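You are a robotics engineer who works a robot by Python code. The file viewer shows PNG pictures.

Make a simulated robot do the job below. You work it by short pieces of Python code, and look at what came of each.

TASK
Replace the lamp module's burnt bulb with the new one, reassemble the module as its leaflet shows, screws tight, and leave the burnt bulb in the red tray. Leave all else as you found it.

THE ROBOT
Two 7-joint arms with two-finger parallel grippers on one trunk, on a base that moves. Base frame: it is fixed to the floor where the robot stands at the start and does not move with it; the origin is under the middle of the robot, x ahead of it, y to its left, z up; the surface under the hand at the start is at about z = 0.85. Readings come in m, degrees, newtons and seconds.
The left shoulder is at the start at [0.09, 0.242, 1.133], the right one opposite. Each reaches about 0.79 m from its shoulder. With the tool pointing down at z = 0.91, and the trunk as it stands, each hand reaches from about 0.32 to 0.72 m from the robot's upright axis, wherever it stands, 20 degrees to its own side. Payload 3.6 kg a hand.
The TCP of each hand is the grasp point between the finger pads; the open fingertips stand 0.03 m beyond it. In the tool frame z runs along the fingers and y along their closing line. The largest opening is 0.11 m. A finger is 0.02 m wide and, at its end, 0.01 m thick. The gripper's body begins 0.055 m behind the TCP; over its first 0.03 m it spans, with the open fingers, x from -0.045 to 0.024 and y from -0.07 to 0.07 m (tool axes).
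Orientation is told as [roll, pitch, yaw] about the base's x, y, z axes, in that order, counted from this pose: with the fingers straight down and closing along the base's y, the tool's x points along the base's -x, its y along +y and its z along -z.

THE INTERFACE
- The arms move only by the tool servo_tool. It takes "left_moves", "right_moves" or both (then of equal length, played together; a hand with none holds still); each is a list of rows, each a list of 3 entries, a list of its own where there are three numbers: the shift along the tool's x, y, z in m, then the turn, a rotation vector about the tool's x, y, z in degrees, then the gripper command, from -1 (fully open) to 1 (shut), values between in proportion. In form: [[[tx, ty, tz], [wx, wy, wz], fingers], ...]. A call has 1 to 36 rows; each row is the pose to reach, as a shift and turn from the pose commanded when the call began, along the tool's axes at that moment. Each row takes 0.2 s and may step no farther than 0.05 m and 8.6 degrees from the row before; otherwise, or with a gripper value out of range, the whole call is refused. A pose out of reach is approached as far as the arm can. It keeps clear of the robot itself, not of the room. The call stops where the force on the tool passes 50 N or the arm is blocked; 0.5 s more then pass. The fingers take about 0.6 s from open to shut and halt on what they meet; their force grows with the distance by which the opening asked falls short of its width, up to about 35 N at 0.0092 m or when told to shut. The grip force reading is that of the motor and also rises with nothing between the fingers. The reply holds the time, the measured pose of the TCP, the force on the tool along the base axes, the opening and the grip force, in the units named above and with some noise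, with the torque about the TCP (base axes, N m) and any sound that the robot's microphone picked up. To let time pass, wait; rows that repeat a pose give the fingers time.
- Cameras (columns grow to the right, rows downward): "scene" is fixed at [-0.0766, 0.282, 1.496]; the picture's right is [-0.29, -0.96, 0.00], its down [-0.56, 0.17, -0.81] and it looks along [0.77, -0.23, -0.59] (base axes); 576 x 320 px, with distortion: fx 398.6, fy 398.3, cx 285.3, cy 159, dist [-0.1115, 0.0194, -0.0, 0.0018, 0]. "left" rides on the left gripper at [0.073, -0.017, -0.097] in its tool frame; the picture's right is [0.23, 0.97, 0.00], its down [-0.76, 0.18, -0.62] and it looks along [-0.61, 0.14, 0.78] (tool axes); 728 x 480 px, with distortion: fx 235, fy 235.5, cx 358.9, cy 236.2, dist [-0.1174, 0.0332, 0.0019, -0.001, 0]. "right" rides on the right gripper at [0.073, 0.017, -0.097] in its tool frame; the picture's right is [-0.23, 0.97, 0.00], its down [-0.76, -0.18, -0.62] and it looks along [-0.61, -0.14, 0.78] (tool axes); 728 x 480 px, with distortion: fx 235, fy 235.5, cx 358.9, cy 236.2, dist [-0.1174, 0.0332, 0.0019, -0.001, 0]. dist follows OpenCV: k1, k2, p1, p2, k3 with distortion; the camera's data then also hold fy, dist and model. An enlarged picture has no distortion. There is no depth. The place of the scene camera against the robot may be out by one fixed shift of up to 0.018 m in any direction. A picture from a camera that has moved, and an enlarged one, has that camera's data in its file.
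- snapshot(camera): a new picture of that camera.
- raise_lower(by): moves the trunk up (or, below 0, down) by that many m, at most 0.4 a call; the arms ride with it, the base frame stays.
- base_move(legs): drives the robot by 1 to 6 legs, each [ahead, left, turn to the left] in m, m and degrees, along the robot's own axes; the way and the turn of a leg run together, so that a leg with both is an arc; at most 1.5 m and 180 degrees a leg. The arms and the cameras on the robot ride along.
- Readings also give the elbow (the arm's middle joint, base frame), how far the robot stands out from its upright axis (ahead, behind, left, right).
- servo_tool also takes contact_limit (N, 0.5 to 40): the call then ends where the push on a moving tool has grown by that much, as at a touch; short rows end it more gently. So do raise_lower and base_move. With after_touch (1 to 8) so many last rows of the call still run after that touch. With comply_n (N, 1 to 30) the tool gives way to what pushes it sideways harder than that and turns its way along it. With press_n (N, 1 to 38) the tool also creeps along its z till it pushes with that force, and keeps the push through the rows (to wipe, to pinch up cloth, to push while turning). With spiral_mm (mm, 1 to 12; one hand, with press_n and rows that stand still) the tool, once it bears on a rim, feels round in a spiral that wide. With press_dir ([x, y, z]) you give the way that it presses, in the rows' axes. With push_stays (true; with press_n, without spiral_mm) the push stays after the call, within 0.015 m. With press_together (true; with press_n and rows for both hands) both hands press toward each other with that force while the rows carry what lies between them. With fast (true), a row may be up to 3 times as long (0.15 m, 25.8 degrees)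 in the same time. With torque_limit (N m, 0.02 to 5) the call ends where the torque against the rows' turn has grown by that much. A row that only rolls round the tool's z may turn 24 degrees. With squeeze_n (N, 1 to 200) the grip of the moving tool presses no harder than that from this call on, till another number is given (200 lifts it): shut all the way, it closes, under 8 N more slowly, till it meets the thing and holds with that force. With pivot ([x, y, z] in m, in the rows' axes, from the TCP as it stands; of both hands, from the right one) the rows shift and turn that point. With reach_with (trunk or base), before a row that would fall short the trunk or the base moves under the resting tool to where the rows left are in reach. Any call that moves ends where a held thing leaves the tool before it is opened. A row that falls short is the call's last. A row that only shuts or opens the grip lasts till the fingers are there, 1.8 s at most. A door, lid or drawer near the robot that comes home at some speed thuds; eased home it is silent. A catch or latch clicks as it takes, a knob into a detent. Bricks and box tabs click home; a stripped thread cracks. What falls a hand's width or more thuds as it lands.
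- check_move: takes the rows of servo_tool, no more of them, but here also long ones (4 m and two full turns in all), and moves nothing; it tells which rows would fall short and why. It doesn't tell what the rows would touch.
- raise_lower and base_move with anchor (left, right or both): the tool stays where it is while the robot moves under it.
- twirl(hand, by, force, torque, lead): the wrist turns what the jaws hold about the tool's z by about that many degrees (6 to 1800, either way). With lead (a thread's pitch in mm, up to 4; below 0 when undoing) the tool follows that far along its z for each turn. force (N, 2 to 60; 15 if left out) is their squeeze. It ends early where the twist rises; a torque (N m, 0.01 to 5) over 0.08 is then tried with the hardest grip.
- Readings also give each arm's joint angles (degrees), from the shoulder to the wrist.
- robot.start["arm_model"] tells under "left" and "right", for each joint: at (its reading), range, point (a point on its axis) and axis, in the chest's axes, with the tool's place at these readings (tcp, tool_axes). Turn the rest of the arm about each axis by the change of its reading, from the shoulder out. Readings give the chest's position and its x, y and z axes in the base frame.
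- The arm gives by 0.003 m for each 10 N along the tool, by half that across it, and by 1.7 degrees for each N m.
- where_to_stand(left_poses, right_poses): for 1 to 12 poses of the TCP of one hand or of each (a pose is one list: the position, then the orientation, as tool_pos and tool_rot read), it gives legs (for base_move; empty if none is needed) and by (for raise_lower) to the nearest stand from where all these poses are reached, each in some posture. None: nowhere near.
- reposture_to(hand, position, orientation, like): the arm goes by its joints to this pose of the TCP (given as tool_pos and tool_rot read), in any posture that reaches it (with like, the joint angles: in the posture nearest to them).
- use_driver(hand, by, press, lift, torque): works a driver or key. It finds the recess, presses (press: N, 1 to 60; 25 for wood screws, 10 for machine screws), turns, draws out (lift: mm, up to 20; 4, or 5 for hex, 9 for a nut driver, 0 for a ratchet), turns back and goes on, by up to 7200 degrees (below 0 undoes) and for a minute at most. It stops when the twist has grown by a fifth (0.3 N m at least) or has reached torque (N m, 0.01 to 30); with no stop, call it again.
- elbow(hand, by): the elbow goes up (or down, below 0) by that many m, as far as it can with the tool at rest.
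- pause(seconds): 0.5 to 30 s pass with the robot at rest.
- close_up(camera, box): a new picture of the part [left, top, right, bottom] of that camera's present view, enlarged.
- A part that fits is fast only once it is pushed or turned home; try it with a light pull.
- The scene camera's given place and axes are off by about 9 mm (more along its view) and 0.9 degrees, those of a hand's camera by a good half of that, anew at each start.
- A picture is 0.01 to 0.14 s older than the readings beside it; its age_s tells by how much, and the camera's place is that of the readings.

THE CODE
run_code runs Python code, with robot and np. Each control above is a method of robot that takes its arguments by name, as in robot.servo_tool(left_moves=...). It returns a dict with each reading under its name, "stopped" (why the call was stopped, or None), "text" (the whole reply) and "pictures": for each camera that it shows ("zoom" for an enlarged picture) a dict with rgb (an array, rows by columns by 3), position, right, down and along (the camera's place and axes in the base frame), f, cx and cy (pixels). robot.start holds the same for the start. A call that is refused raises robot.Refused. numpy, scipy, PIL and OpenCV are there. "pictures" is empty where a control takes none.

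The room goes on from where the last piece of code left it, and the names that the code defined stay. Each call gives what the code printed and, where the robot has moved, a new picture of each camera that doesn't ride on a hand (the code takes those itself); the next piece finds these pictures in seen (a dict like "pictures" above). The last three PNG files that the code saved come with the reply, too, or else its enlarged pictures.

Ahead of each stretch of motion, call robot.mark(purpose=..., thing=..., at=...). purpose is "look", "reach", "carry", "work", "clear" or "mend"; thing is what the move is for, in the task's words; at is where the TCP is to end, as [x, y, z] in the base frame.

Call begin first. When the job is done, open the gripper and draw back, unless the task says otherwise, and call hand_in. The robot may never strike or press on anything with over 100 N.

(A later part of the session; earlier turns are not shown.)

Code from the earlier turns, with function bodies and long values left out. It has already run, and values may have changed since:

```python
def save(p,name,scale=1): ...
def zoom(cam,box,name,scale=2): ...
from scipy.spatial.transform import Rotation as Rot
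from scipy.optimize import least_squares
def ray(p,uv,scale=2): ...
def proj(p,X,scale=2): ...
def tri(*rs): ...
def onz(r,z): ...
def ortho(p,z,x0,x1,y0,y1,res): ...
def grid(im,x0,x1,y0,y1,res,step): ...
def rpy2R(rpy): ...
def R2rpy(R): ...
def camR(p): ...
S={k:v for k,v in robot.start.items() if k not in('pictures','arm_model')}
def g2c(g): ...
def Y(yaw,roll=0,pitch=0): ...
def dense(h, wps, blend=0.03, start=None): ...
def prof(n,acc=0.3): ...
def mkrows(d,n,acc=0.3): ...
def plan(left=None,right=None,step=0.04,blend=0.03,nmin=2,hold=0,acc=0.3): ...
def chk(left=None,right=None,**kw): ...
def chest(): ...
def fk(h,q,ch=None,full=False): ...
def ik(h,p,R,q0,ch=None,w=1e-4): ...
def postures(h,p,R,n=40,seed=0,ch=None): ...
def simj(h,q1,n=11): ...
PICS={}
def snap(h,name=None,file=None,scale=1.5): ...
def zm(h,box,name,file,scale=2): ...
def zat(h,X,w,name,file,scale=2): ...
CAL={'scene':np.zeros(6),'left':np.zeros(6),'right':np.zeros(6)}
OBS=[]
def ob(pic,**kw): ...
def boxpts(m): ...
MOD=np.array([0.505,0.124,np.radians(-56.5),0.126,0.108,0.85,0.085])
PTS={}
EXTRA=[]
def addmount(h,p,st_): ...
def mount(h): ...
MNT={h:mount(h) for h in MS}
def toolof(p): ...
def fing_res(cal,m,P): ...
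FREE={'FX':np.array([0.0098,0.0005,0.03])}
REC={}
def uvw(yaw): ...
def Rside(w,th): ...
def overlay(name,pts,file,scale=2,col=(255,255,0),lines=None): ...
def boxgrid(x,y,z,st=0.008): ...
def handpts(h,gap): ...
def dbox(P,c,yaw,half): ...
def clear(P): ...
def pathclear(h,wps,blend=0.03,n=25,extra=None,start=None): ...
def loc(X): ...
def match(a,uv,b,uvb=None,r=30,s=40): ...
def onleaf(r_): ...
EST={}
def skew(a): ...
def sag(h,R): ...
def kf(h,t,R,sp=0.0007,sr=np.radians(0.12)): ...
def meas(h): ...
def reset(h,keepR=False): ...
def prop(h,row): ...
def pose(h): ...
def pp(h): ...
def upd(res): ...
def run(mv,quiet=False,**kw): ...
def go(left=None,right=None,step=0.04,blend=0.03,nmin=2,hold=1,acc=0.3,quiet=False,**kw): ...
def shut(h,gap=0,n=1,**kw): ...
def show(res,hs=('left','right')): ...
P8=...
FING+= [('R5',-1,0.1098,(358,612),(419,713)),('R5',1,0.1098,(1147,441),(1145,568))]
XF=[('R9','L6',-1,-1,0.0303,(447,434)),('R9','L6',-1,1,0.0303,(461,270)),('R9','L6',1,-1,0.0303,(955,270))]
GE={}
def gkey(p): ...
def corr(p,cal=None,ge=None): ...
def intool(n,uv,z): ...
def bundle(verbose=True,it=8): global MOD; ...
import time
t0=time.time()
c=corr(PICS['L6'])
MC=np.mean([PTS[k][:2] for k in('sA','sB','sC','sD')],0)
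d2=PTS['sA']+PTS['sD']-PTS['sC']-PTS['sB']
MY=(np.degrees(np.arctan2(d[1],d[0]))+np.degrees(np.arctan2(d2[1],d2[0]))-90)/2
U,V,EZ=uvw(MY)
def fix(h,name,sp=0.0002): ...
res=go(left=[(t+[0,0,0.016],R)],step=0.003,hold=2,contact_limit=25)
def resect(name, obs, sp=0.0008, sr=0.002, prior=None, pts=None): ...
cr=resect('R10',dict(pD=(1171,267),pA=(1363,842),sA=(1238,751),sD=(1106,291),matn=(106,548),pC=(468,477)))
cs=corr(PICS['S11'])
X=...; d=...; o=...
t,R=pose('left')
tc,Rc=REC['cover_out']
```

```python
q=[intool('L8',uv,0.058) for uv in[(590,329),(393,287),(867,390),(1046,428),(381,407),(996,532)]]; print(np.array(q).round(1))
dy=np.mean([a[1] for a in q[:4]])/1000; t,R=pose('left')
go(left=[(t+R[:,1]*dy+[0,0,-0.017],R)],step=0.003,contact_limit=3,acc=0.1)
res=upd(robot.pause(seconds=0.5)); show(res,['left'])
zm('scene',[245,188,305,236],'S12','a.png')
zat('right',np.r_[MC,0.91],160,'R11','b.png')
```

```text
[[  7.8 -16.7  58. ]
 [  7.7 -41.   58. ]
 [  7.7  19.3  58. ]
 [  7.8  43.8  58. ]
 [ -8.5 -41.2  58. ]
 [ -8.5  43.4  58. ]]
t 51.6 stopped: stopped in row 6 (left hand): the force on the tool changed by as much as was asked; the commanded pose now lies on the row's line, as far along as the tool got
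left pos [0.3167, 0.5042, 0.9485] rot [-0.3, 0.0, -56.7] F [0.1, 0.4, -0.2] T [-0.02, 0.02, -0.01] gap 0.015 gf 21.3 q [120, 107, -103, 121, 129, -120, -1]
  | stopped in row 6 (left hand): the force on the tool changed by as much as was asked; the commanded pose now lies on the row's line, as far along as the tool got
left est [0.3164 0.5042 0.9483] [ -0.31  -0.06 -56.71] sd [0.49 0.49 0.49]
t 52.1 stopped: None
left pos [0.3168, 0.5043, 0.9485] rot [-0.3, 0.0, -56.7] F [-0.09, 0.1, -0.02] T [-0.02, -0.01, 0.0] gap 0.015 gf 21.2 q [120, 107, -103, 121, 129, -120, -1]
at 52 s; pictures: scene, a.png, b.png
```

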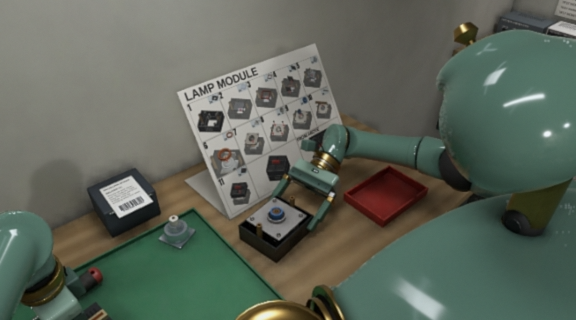

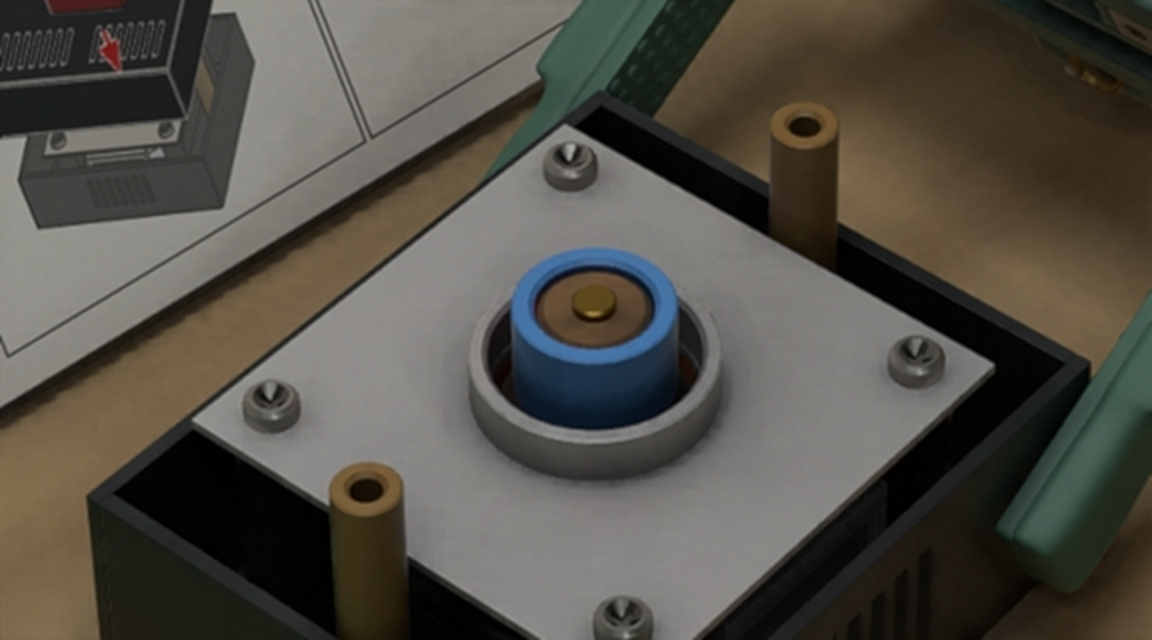

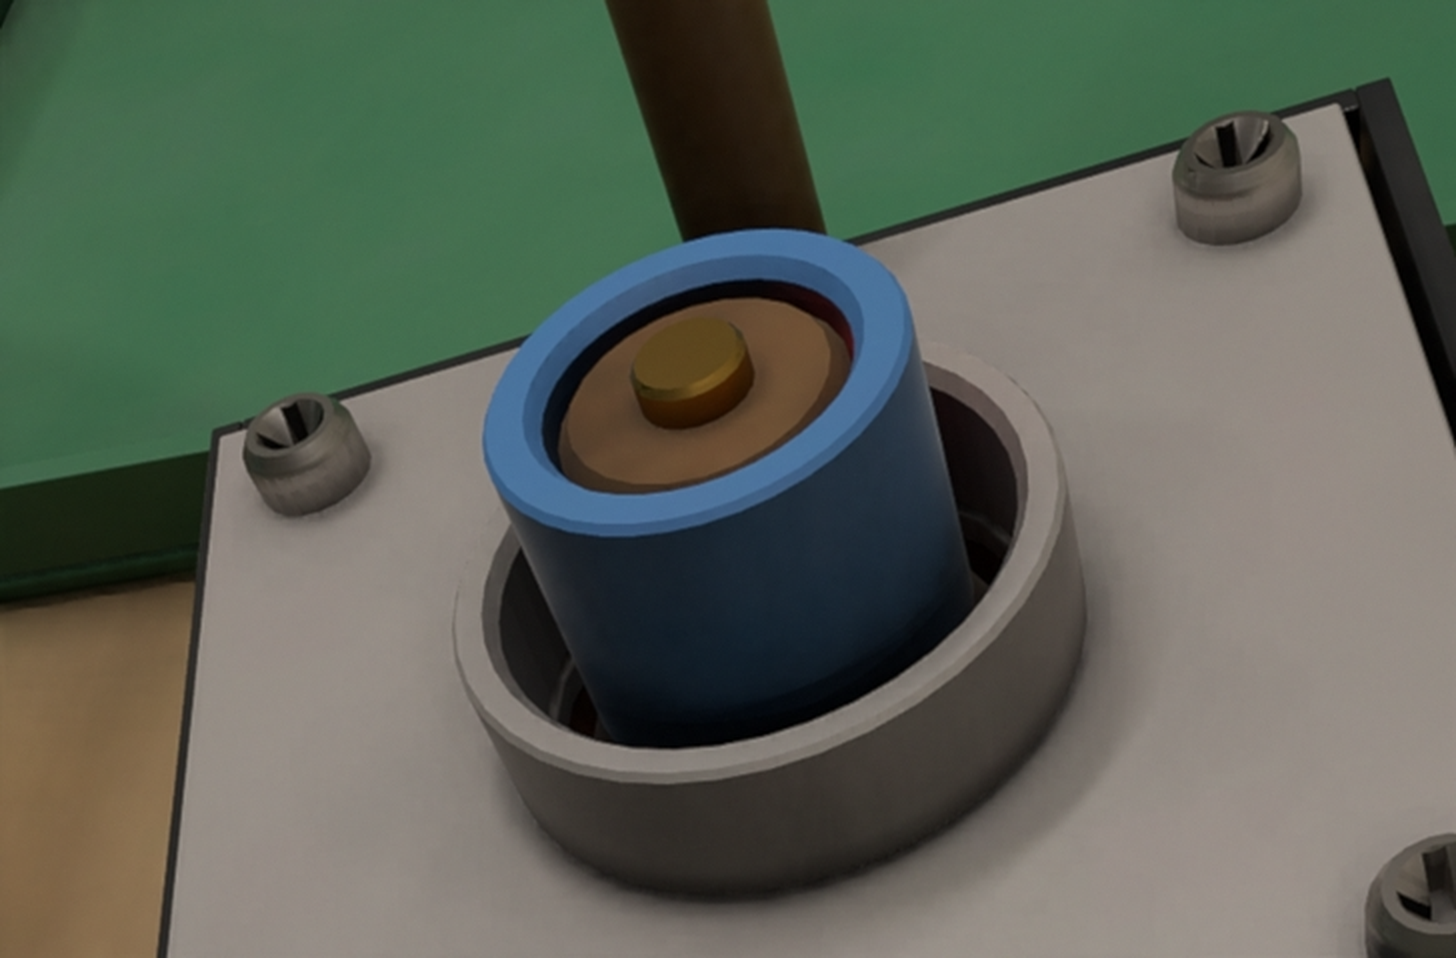

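```python
REC['bar_out']=pose('left')
robot.mark(purpose='clear',thing='contact bar',at=(pose('left')[0]+[0,0,0.05]).tolist())
shut('left',0.036,quiet=True)
zat('left',[0.316,0.504,0.92],330,'L9','a.png')
def circ(views,z=None,r=None,x0=None):
    rs=[ray(corr(PICS[n]),uv) for n,us in views.items() for uv in us]
    g=np.mean([onz(q,z or 0.91) for q in rs],0)
    def f(x):
        zz=z if z is not None else x[2]; rr=r if r is not None else x[3]
        return np.r_[[np.linalg.norm(onz(q,zz)[:2]-x[:2])-rr for q in rs],1e-5*(x[2]-g[2]),1e-5*x[3]]*1000
    s=least_squares(f,np.r_[g,0.01],x_scale=0.001); X=np.r_[s.x[:2],z if z is not None else s.x[2]]
    print('centre',X,'loc',(loc(X)*1000).round(2),'r',round(1000*(r or s.x[3]),2),'res',np.abs(s.fun).max().round(2)); return X
cr=resect('R11',dict(pD=(1340,104),pC=(219,435),sC=(294,421),sD=(1236,141)))
circ({'R11':[(484,440),(620,535),(800,466),(912,330),(780,229),(600,283)],'S12':[(511,305),(595,364),(678,305),(595,248)]})
circ({'R11':[(454,620),(680,783),(900,720),(1064,480),(960,349)],'S12':[(469,365),(595,444),(722,360)]})
print(loc(tri(ray(cr,(690,356)),ray(corr(PICS['S12']),(594,299)))[0])*1000)
PTS['post+']=onz(ray(corr(PICS['S12']),(804,121)),0.9198); PTS['post-']=onz(ray(corr(PICS['S12']),(366,485)),0.9198); print(loc(PTS['post+']),loc(PTS['post-']))
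```

```text
R11 err mm [-0.  -0.4  0.4] deg [ 0.05 -0.03  0.04] res 0.5 tcp [0.5404 0.0688 0.8799] [ -0.22  62.03 -56.95]
centre [0.5038 0.1246 0.9181] loc [ -0.01  -0.23 918.13] r 12.85 res 0.63
centre [0.5039 0.1246 0.9079] loc [  0.11  -0.14 907.87] r 19.95 res 0.25
[  0.189    0.036  919.1715]
[0.0529 0.0003 0.9198] [-0.0524 -0.0001  0.9198]
at 53 s; pictures: scene, a.png
```

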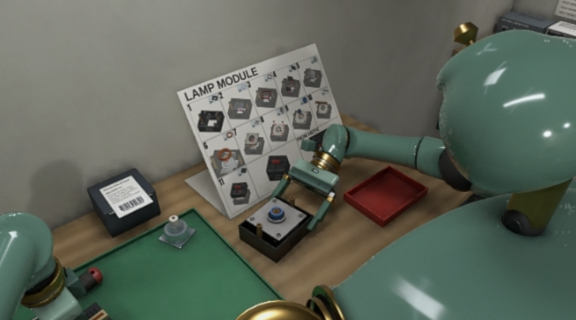

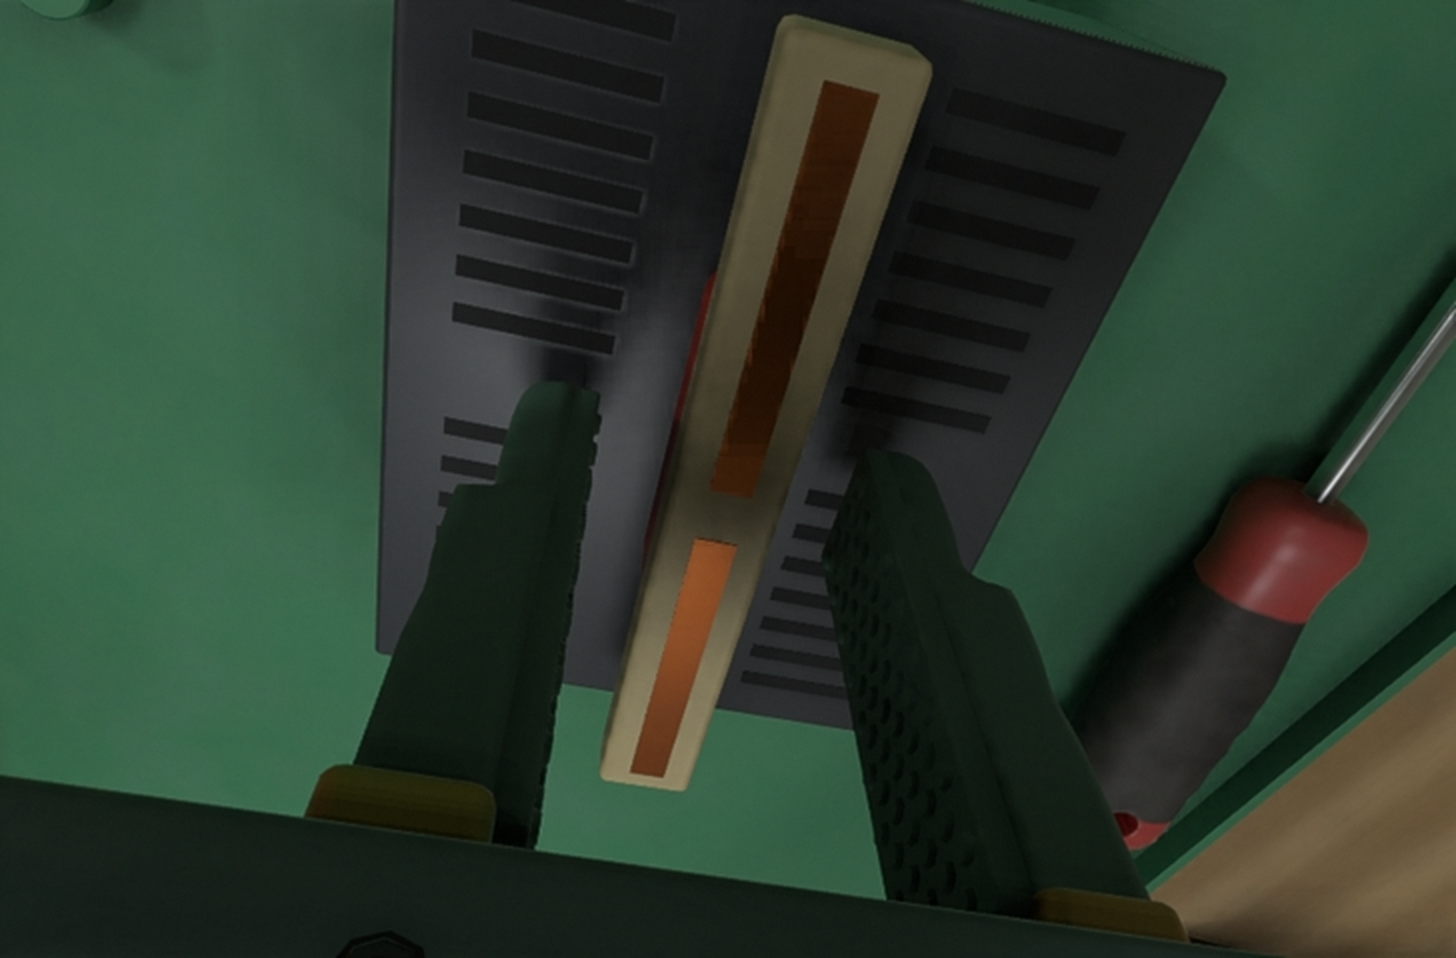

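```python
t,R=pose('left')
robot.mark(purpose='reach',thing='blue sleeve',at=[*MC,0.940])
go(left=[(t+[0,0,0.055],R),([*MC,1.0],Y(MY)),([*MC,0.948],Y(MY),0.038)],step=0.04,blend=0.025)
zat('left',[*MC,0.91],300,'L10','a.png')
```

```text
t 57.2 stopped: None
left pos [0.5052, 0.1241, 0.9507] rot [0.0, -0.2, -56.6] F [-0.4, -0.2, 0.4] T [0.02, 0.0, 0.01] gap 0.0371 gf 0.1 q [107, 32, -94, 100, 127, -106, 45]
  innov mm [ 1.2 -0.6  2.7] [ 0.4 -0.2  1.5] deg [-0.17 -0.11  0.28]
left est [0.505  0.1245 0.9504] [  0.    -0.21 -56.68] sd [0.42 0.4  0.43]
at 57 s; pictures: scene, a.png
```

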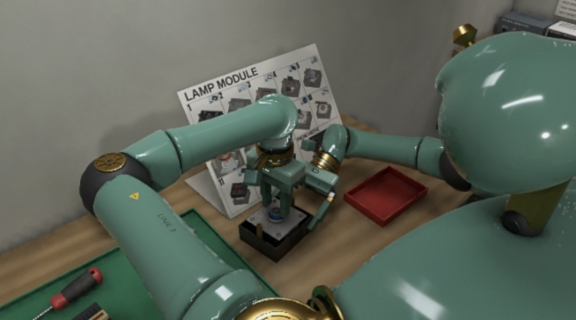

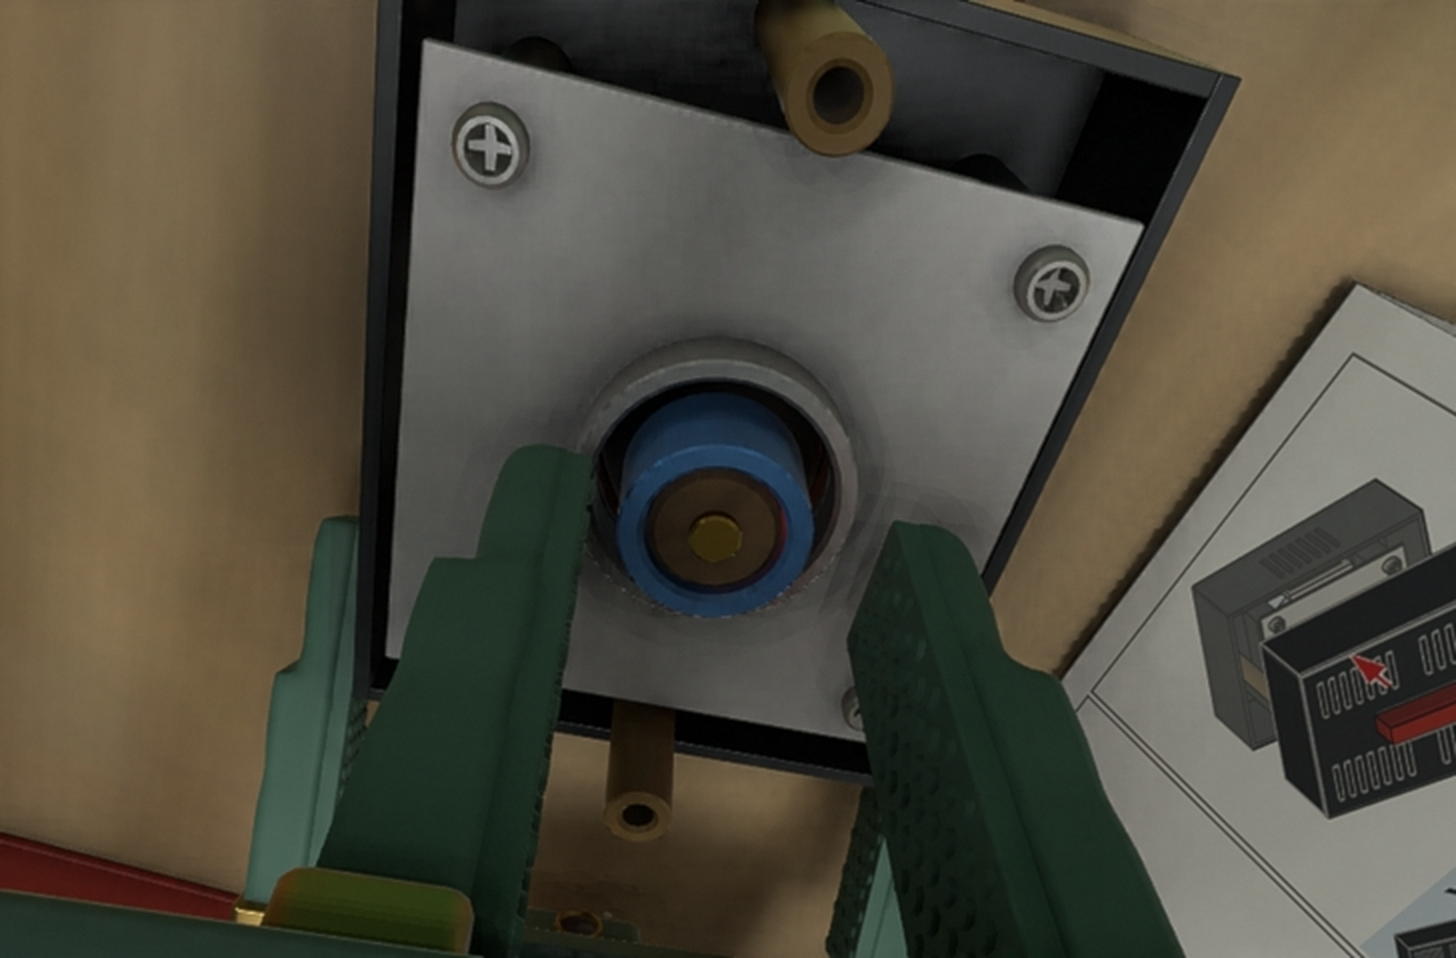

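```python
ob('L10',**{'post+':(638,816),'post-':(840,94)},pC=(424,39),pD=(1144,224),pB=(386,657),sC=(490,150),sD=(1053,289),tip=(715,538),hD=(1241,77),LF=(1353,354))
ob('S12',**{'post+':(804,121),'post-':(366,485)},tip=(594,299),hD=(87,496),hA=(604,91),hB=(1091,361),pA=(566,124),pB=(994,367),pD=(192,421))
ob('R11',pD=(1340,104),pC=(219,435),sC=(294,421),sD=(1236,141),tip=(690,356),hD=(1390,78),hC=(213,429))
ob('R10',**{'post+':(792,865)},pD=(1171,267),pA=(1363,842),sA=(1238,751),sD=(1106,291),matn=(106,548),hD=(1201,253))
ob('S8',hC=(551,527),hB=(816,284),hD=(283,355))
FING.append(('L10',-1,0.0371,(592,457),None)); FING.append(('L10',1,0.0371,(893,521),(846,642)))
bundle()
MC=np.mean([PTS[k][:2] for k in('sA','sB','sC','sD')],0); print(MC)
for k in('sA','sB','sC','sD','pA','pB','pC','pD','hA','hB','hC','hD','post+','post-','tip'): print(k,(loc(PTS[k])*1000).round(1))
def fix(h,name,sp=0.0002):
    EST[h]['P'][:3,:3]+=np.eye(3)*0.0005**2
    c=corr(PICS[name]); kf(h,c['tt'],c['tR'],sp,np.radians(0.1)); pp(h)
fix('left','L10')
go(left=[([*MC,0.9398],Y(MY),0.034)],step=0.008)
shut('left',0,squeeze_n=15)
REC['sleeve_in']=pose('left'); t,R=REC['sleeve_in']
zat('left',[*MC,0.91],300,'L11',None)
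robot.mark(purpose='work',thing='blue sleeve, drawn off the bulb',at=(t+[0,0,0.028]).tolist())
res=go(left=[(t+[0,0,0.028],R)],step=0.005,hold=2,contact_limit=20); show(res,['right'])
zm('scene',[245,188,305,236],'S13','a.png')
zat('right',np.r_[MC,0.92],220,'R12','b.png')
```

```text
scene [-8.31  5.3   8.39] [-0.07  0.84  0.32] sd [1.6  1.79 1.67]
left [-4.66 -2.26  9.2 ] [ 0.3  -0.42  0.18] sd [0.28 0.37 0.48]
right [ 2.87 -0.43 10.96] [-0.17  0.69  0.2 ] sd [0.24 0.31 0.46]
MOD [ 0.5027  0.1239 -0.9885  0.123   0.103   0.8508  0.0847] -56.63586425187817 FX [ 9.6851  0.9424 29.9098]
rms 0.5740460440200802
  out ('S8', 'k1') [ 2.7 -0.2]
  out ('z11', 'fing') [-0.1  3.7]
['z12', 'z15', 'z16', 'z8'] [0.4 0.7 0.5] [ 0.04 -0.01  0.06]
['L1'] [-0.2  0.2 -0.5] [-0.03  0.01 -0.02]
['L2'] [0. 0. 0.] [ 0. -0.  0.]
['L6'] [ 0.2 -0.2 -0.6] [ 0.02 -0.03 -0.06]
['L10'] [ 0.8  0.4 -0.7] [-0.01 -0.   -0.01]
['z11', 'z13'] [-0.1  0.7  0.2] [ 0.02 -0.04  0.03]
['R1'] [ 0.1 -0.3 -0.6] [ 0.03 -0.06 -0.03]
['R2'] [ 0.3 -0.4 -0.1] [-0.02  0.04 -0.02]
['R7'] [-0.1 -0.5  0.4] [0.01 0.04 0.04]
['R11', 'R8'] [-0.2 -0.3  0.3] [ 0.03 -0.02  0.  ]
['R9'] [-0.4 -0.3  0.3] [-0.01  0.    0.04]
['R10'] [-0.4 -0.2  0.3] [0.04 0.01 0.03]
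['R5'] [-0.3  0.2  0.3] [ 0.02 -0.    0.02]
[0.5038 0.1247]
sA [ 35.8  36.  903.3]
sB [ 35.9 -36.  903.3]
sC [-35.9 -35.8 903.2]
sD [-35.9  35.9 903.2]
pA [ 45.1  44.6 899.4]
pB [ 44.9 -45.1 899.3]
pC [-44.7 -45.  899.3]
pD [-44.9  44.7 899. ]
hA [ 62.1  51.5 891.3]
hB [-451.4 -391.4 1486.8]
hC [-61.2 -51.8 891.5]
hD [-61.8  51.6 891.1]
post+ [ 52.9   0.2 919.5]
post- [-52.6  -0.2 920.1]
tip [  0.1   0.  919.1]
left est [0.5059 0.1247 0.9505] [  0.01  -0.24 -56.68] sd [0.19 0.19 0.19]
t 57.9 stopped: None
left pos [0.5033, 0.1255, 0.94] rot [0.0, -0.1, -56.6] F [-0.6, 0.3, 0.2] T [0.0, -0.01, 0.01] gap 0.0342 gf 0.1 q [105, 32, -95, 101, 126, -105, 45]
  innov mm [-0.5  0.8  0.2] [-0.4  1.5  0.7] deg [-0.08 -0.05  0.28]
left est [0.5037 0.1249 0.9399] [ -0.    -0.04 -56.78] sd [0.19 0.19 0.19]
t 58.9 stopped: None
left pos [0.5032, 0.1255, 0.9402] rot [-0.1, 0.0, -57.1] F [-0.39, -0.14, -0.04] T [-0.04, 0.01, 0.02] gap 0.0251 gf 13.6 q [105, 32, -94, 101, 126, -105, 45]
left est [0.5037 0.1249 0.9399] [ -0.    -0.04 -56.78] sd [0.2 0.2 0.2]
t 61.3 stopped: None
left pos [0.5027, 0.1248, 0.9678] rot [-0.1, 0.0, -57.1] F [0.01, 0.06, -0.04] T [0.01, 0.0, -0.06] gap 0.0251 gf 13.2 q [109, 32, -94, 101, 130, -107, 46]
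  innov mm [-1.  -0.1 -0.1] [-0.4 -1.4 -2. ] deg [-0.02  0.1  -0.32]
left est [0.5036 0.1248 0.9677] [ -0.05  -0.03 -56.9 ] sd [0.21 0.21 0.21]
t 61.3 stopped: None
right pos [0.5399, 0.0686, 0.8794] rot [-0.3, 62.1, -57.1] F [0.1, 0.37, 0.1] T [-0.01, -0.01, 0.01] gap 0.1036 gf 35.0 q [85, 1, -88, 37, -68, 97, -129]
at 61 s; pictures: scene, a.png, b.png
```

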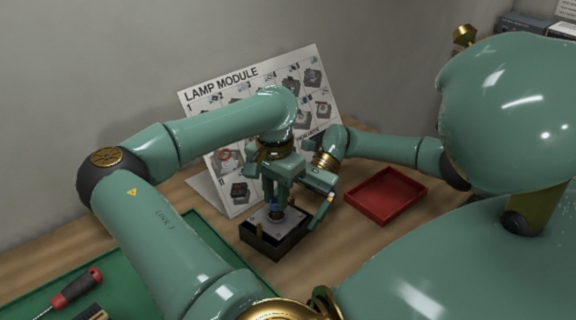

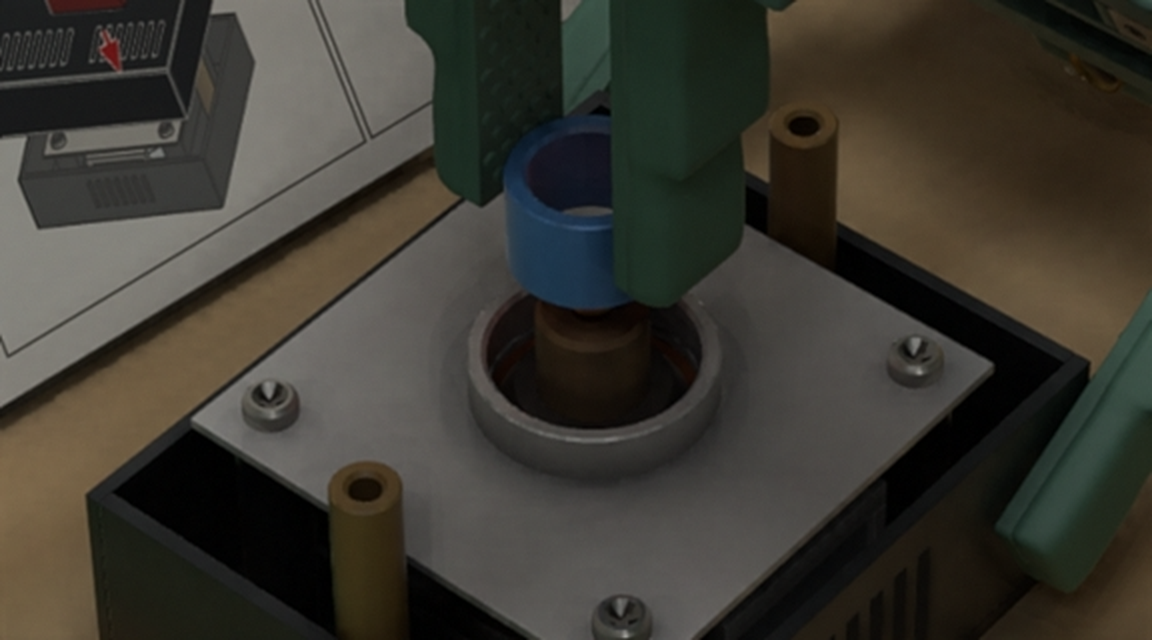

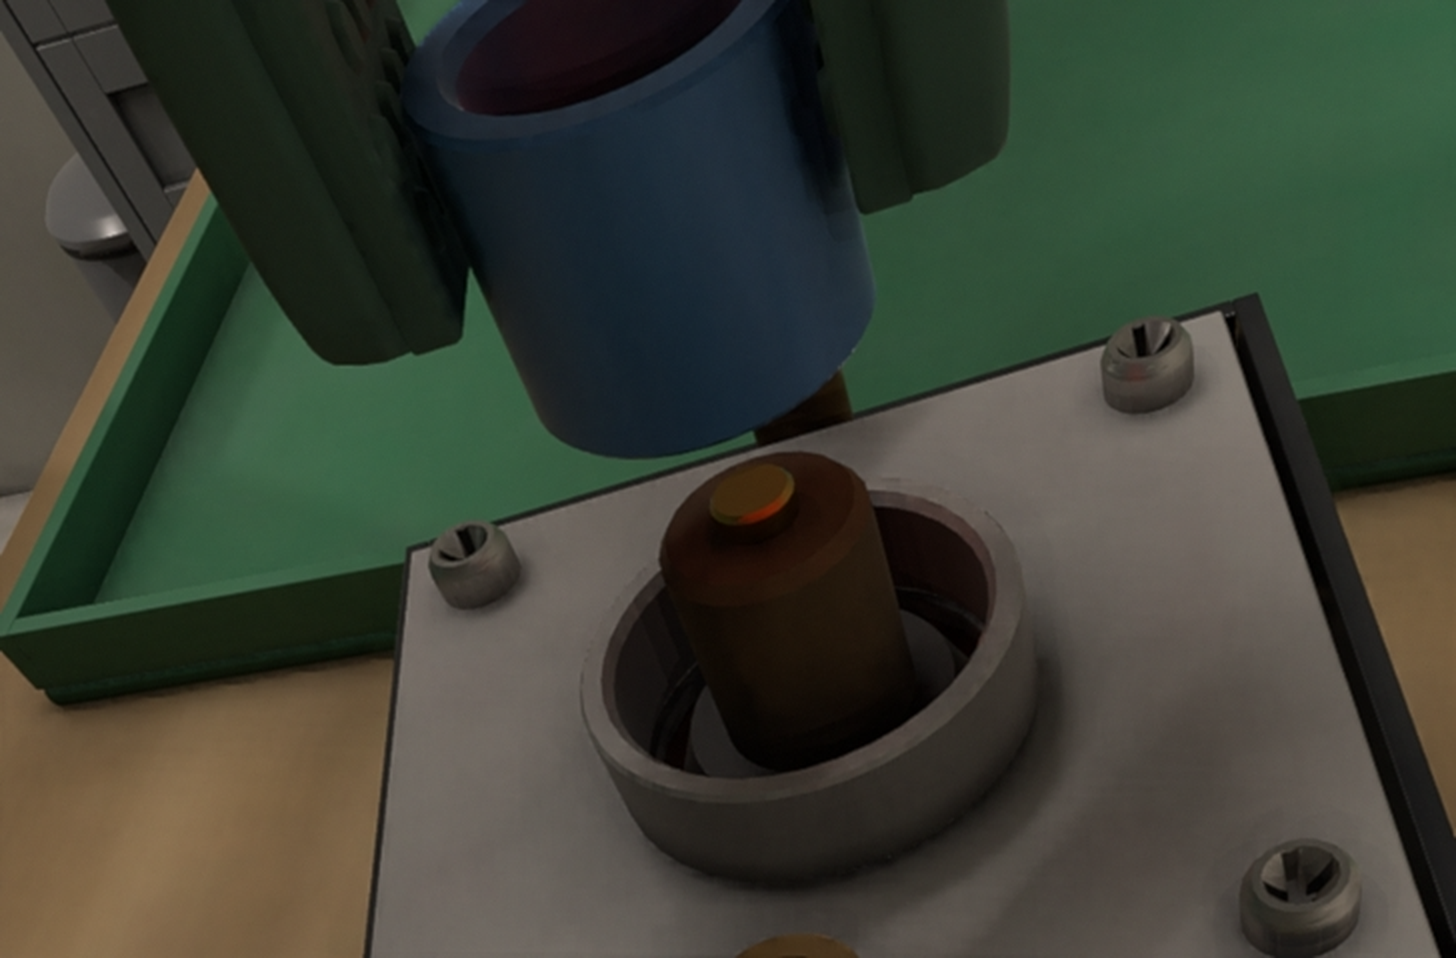

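```python
OBS[:]=[o for o in OBS if o[1]!='hB']; PTS['hB']=np.r_[MC,0.8912]+U*0.0615-V*0.0516
t,R=pose('left'); XY=[0.46,0.395]
robot.mark(purpose='carry',thing='blue sleeve',at=[*XY,0.896])
go(left=[(t+[0,0,0.025],R),([*XY,0.985],R),([*XY,0.905],R)],step=0.04,blend=0.03,hold=0)
go(left=[([*XY,0.890],R)],step=0.003,contact_limit=3,acc=0.1)
res=upd(robot.pause(seconds=0.5)); show(res,['left'])
zm('scene',[20,250,130,320],'S_drv2',None)
zat('left',[*XY,0.87],330,'L12','a.png')
```

```text
t 64.6 stopped: None
left pos [0.4594, 0.3963, 0.9056] rot [-0.1, 0.0, -57.1] F [0.5, 0.1, -0.2] T [-0.04, 0.03, 0.0] gap 0.0251 gf 12.6 q [98, 74, -92, 108, 120, -103, 9]
  innov mm [-0.6  1.3  0.6] [-0.8  0.7 -0.4] deg [-0.    0.06 -0.2 ]
left est [0.4596 0.3956 0.9051] [ -0.09  -0.05 -57.01] sd [0.37 0.35 0.37]
t 66.6 stopped: stopped in row 7 (left hand): the force on the tool changed by as much as was asked; the commanded pose now lies on the row's line, as far along as the tool got
left pos [0.4624, 0.3949, 0.8922] rot [-0.1, 0.0, -57.1] F [0.2, 0.4, 0.7] T [0.04, 0.02, 0.01] gap 0.0251 gf 12.9 q [96, 73, -92, 107, 118, -100, 8]
  | stopped in row 7 (left hand): the force on the tool changed by as much as was asked; the commanded pose now lies on the row's line, as far along as the tool got
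left est [0.4621 0.3948 0.8923] [ -0.12  -0.04 -57.05] sd [0.49 0.49 0.49]
t 67.2 stopped: None
left pos [0.4624, 0.3949, 0.8922] rot [-0.1, 0.0, -57.1] F [0.01, 0.11, 0.32] T [0.01, 0.01, 0.01] gap 0.0251 gf 13.0 q [96, 73, -92, 107, 118, -100, 8]
at 67 s; pictures: scene, a.png
```

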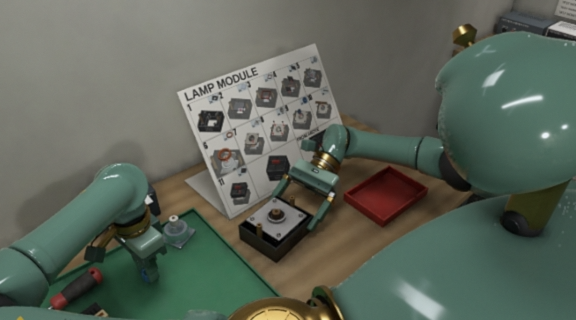

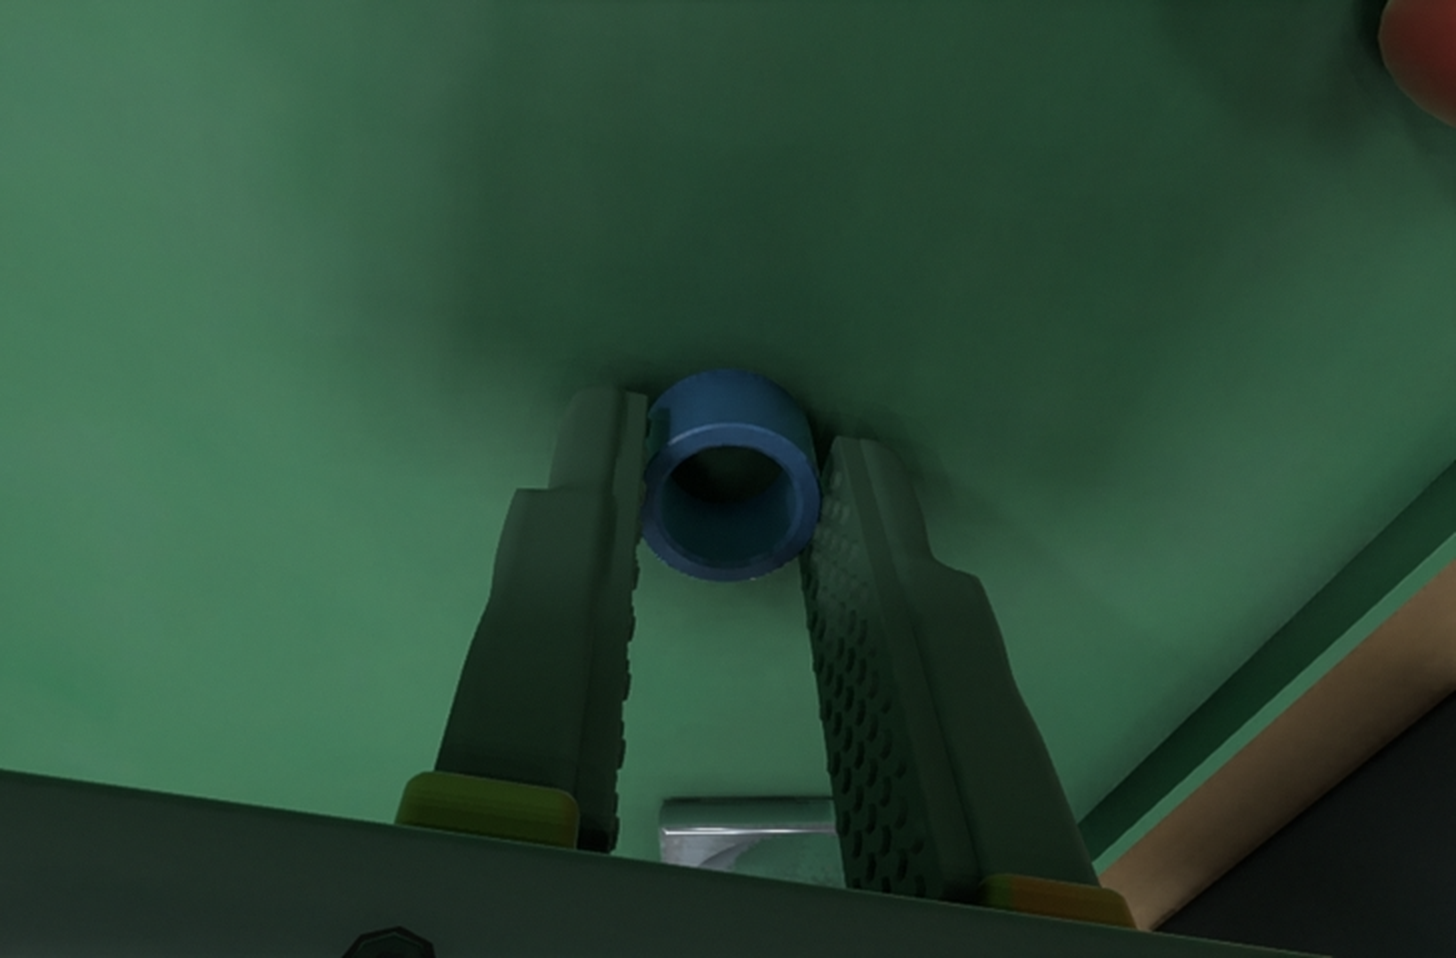

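```python
REC['sleeve_out']=pose('left')
print(S['chest position'],S['chest axes'],S['robot x, y, heading'],S['trunk travel left (down, up)'],S['stands out'])
c7=corr(PICS['z7']); c4=corr(PICS['L4']); c9=corr(PICS['L9']); cd=corr(PICS['S_drv'])
print('tip',tri(ray(c7,(1279,298)),ray(c4,(967,166),1.5)))
print('hole',tri(ray(cd,(753,195)),ray(corr(PICS['L8']),(1219,936)),ray(c4,(739,461),1.5)))
print('junction',tri(ray(c7,(715,461)),ray(c9,(1321,497)),ray(cd,(385,502))))
SC={k:np.r_[MC,0.9033]+U*a*0.036+V*b*0.036 for k,(a,b) in dict(A=(1,1),B=(1,-1),C=(-1,-1),D=(-1,1)).items()}
for sh in(0,0.045):
    for k in 'ABCD':
        p_=SC[k]-V*sh+[0,0,0.16]
        q,e=ik('right',p_,Y(-90),[125,0,-100,60,-90,100,-60]); print(sh,k,p_.round(3),q.round(0),round(e,4))
print(robot.where_to_stand(right_poses=[[*(SC[k]+[0,0,0.16]).tolist(),0,0,-90] for k in 'ABCD'])['text'])
print(robot.where_to_stand(right_poses=[[*(SC[k]-0.045*V+[0,0,0.16]).tolist(),0,0,-90] for k in 'ABCD'])['text'])
for p_ in([0.2035,0.4707,0.893],[0.1894,0.5033,0.893],[0.161,0.568,0.893],[0.52,-0.115,0.94],[0.536,-0.158,0.94]):
    print(p_,[ (q.round(0),round(e,4)) for q,e in [ik('left',np.array(p_),Y(-57),[110,110,-100,130,120,-110,0] if p_[1]>0 else [100,0,-90,50,125,-105,70])]])
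```

```text
[0.0729, 0.0004, 1.1326] [[0.9796, 0.0, -0.2009], [0.0, 1.0, -0.0002], [0.2009, 0.0002, 0.9796]] [0.0022, 0.001, -0.2] [-0.246, 0.517] [0.688, 0.27, 0.597, 0.297]
tip (array([0.3776, 0.6584, 0.8612]), [np.float64(0.0), np.float64(0.0)])
hole (array([0.475 , 0.496 , 0.8852]), [np.float64(0.6), np.float64(0.6), np.float64(0.4)])
junction (array([0.4286, 0.5716, 0.8682]), [np.float64(1.1), np.float64(1.3), np.float64(1.5)])
0 A [0.554 0.114 1.063] [ 117.  -23.  -90.   28. -121.  123.  -80.] 0.0004
0 B [0.493 0.075 1.063] [ 127.   -4. -101.   70.  -95.  105.  -52.] 0.0
0 C [0.454 0.135 1.063] [125. -14. -96.  65. -99. 108. -47.] 0.0
0 D [0.514 0.175 1.063] [ 118.  -23.  -90.   41. -112.  112.  -61.] 0.1143
0.045 A [0.516 0.09  1.063] [ 122.   -9.  -97.   58. -105.  113.  -60.] 0.0
0.045 B [0.456 0.05  1.063] [ 134.    1. -107.   85.  -84.   95.  -43.] 0.0
0.045 C [0.416 0.111 1.063] [127.  -7. -95.  81. -97. 105. -37.] 0.0
0.045 D [0.477 0.15  1.063] [ 123.  -19.  -96.   53. -102.  112.  -55.] 0.0
legs: [[0.0, 0.0, 30.0]]
by: 0.0
legs: [[0.0, 0.15, 0.0]]
by: 0.0
[0.2035, 0.4707, 0.893] [(array([ 103.,  129., -102.,  140.,  112., -101.,  -14.]), np.float64(0.0))]
[0.1894, 0.5033, 0.893] [(array([ 90., 131., -96., 135., 111., -89., -26.]), np.float64(0.0))]
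[0.161, 0.568, 0.893] [(array([ 94., 135., -97., 123., 115., -91., -42.]), np.float64(0.0))]
[0.52, -0.115, 0.94] [(array([ 101.,  -13.,  -89.,   56.,  125., -111.,   48.]), np.float64(0.0))]
[0.536, -0.158, 0.94] [(array([ 102.,  -23.,  -90.,   39.,  123., -105.,   38.]), np.float64(0.0609))]
at 67 s; pictures: scene
```

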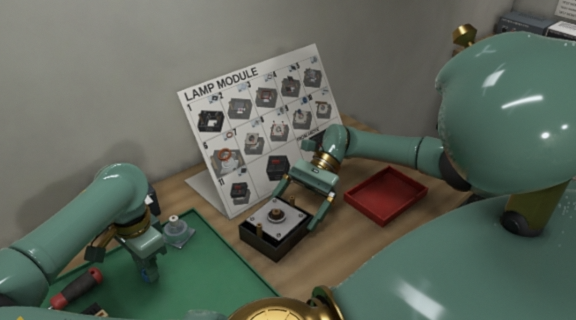

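```python
robot.mark(purpose='clear',thing='blue sleeve and lamp module',at=(pose('left')[0]+[0,0,0.05]).tolist())
run({'left_moves':[[[0,0,0],[0,0,0],g2c(0.045)]],'right_moves':[[[0,0,0],[0,0,0],-1]]},quiet=True)
print(S['left_finger_gap'],S['right_finger_gap'])
tl,Rl=pose('left'); tr,Rr=pose('right')
dj=np.array([0.4286,0.5716,0.868]); dd=np.array([-0.505,0.860,0]); dd/=np.linalg.norm(dd); dyaw=np.degrees(np.arctan2(-dd[1],-dd[0])); print(dyaw)
gp=dj-dd*0.017
HR=Y(0,45); Hp=np.array([0.44,-0.03,1.09]); preH=Hp-HR[:,2]*0.095
WL=[(tl+[0,0,0.06],Rl),([*gp[:2],0.975],Y(dyaw)),([*gp[:2],0.935],Y(dyaw),0.05)]
WR=[(tr-Rr[:,2]*0.06,Rr),(tr-Rr[:,2]*0.075+[-0.02,-0.01,0.07],Rr),(preH,HR,0.055)]
pathclear('right',WR); chk(left=WL,right=WR)
```

```text
0.0455 0.1099
-59.578147837332175
{'table': (0.0054, np.float64(0.0)), 'leaf': (0.0217, np.float64(0.0)), 'mod': (0.0026, np.float64(0.0)), 'tray': (0.0099, np.float64(0.04))}
21 every row is in reach
at 68 s; pictures: scene
```

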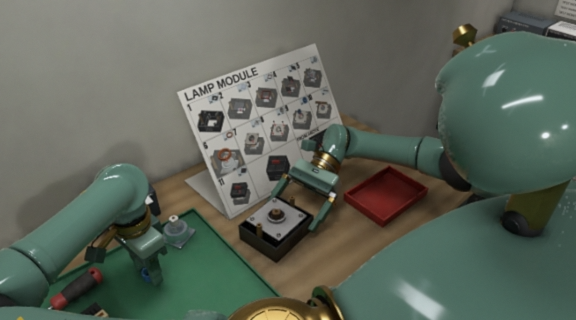

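```python
robot.mark(purpose='reach',thing='screwdriver',at=[*gp[:2],0.885])
go(left=WL,right=WR,step=0.04,blend=0.02)
zm('left',[150,0,600,300],'L13','a.png')
zm('scene',[245,188,305,236],'S14','b.png')
```

```text
t 72.9 stopped: None
left pos [0.4365, 0.5563, 0.9351] rot [0.0, 0.1, -59.3] F [-0.4, 0.6, 0.0] T [-0.01, -0.02, 0.02] gap 0.0501 gf 0.1 q [97, 85, -86, 90, 125, -109, -20]
right pos [0.4393, -0.0973, 1.1565] rot [44.9, -0.1, 0.0] F [-0.3, 0.6, 1.1] T [-0.01, 0.01, 0.0] gap 0.0556 gf 0.1 q [112, 50, -71, 112, -80, 83, -137]
  innov mm [-0.7 -0.6  0.1] [-1.2 -1.4  0.4] deg [0.09 0.05 0.28]
left est [0.4364 0.5562 0.9352] [ -0.04   0.07 -59.36] sd [0.41 0.4  0.4 ]
  innov mm [-0.7 -0.1 -0.7] [ 0.9 -1.1  2.3] deg [-0.1 -0.1 -0. ]
right est [ 0.4399 -0.0975  1.1575] [44.93 -0.14 -0.04] sd [0.4  0.4  0.38]
at 73 s; pictures: scene, a.png, b.png
```

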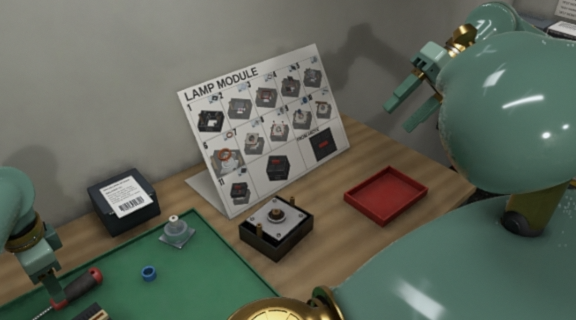

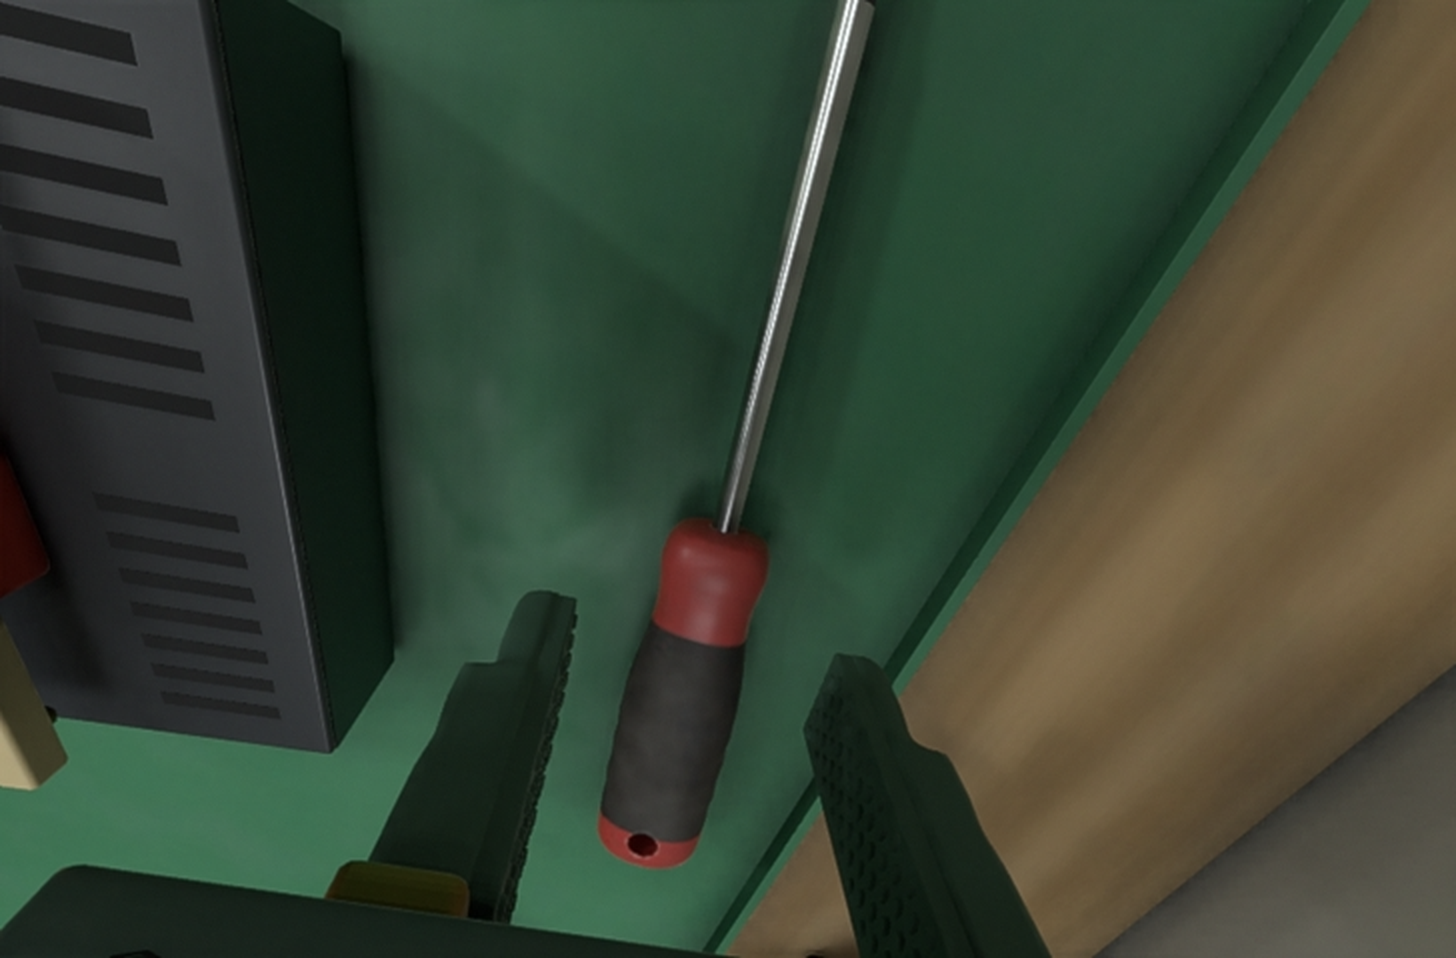

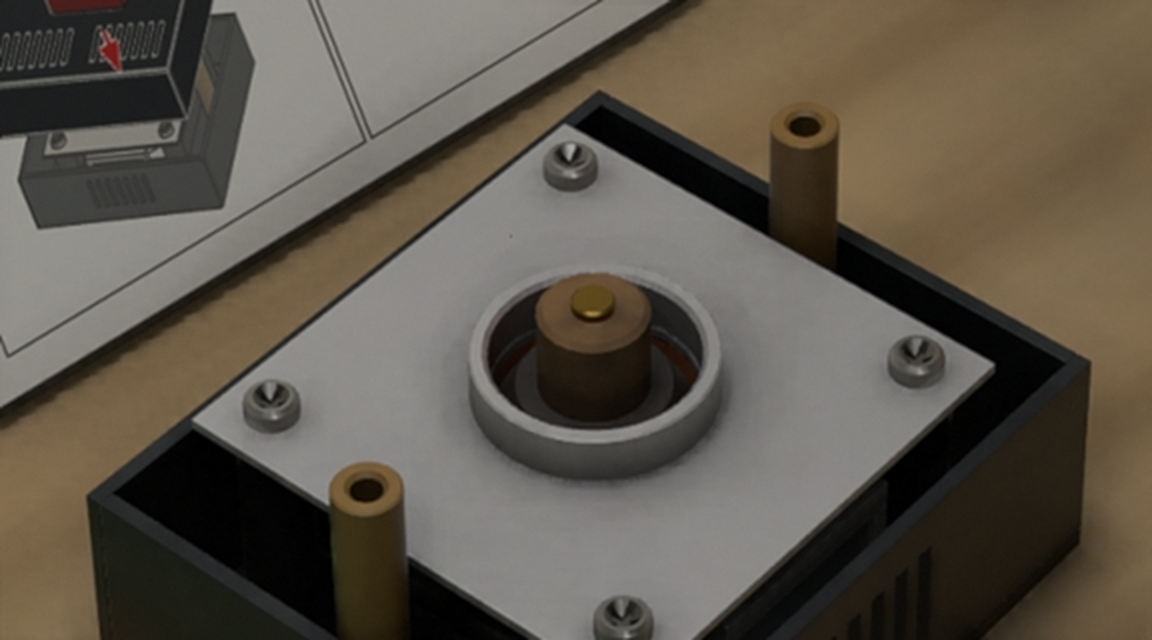

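```python
c13=corr(PICS['L13'])
J,e=tri(ray(c13,(728,529)),ray(c9,(1321,497))); print('junc',J,e)
Bk,e=tri(ray(c13,(857,2)),ray(c7,(1195,323)),ray(c4,(932,201),1.5)); print('black',Bk,e)
Hh,e=tri(ray(c13,(643,846)),ray(corr(PICS['L8']),(1219,936)),ray(cd,(753,195))); print('hole',Hh,e)
for uv in[(728,529),(857,2),(662,560),(768,565),(651,625),(745,648),(620,715),(738,720),(599,825),(700,843),(650,869)]: print(uv,intool('L13',uv,0.9352-0.868).round(1))
# mat height from the cover's foot
for uv in[(342,38),(394,660)]: print([onz(ray(c13,uv),z).round(4).tolist() for z in(0.853,0.857)])
print(onz(ray(c13,(331,752)),0.9008))
```

```text
junc [0.431  0.5718 0.8649] [np.float64(0.9), np.float64(0.9)]
black [0.3848 0.6451 0.8625] [np.float64(0.9), np.float64(0.6), np.float64(0.8)]
hole [0.4734 0.4958 0.8869] [np.float64(0.7), np.float64(1.2), np.float64(0.6)]
(728, 529) [16.6  4.1 67.2]
(857, 2) [100.9   1.5  67.2]
(662, 560) [ 5.9 -9.3 67.2]
(768, 565) [10.3 15.8 67.2]
(651, 625) [-11.5  -8.4  67.2]
(745, 648) [-12.5  16.8  67.2]
(620, 715) [-40.7 -11.3  67.2]
(738, 720) [-35.   21.4  67.2]
(599, 825) [-84.2 -10.5  67.2]
(700, 843) [-84.9  23.   67.2]
(650, 869) [-100.7    9.5   67.2]
[[0.3229, 0.5819, 0.853], [0.3243, 0.5824, 0.857]]
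[[0.3924, 0.4753, 0.853], [0.3922, 0.4783, 0.857]]
[0.3916 0.479  0.9008]
at 73 s; pictures: none, as the robot has not moved
```

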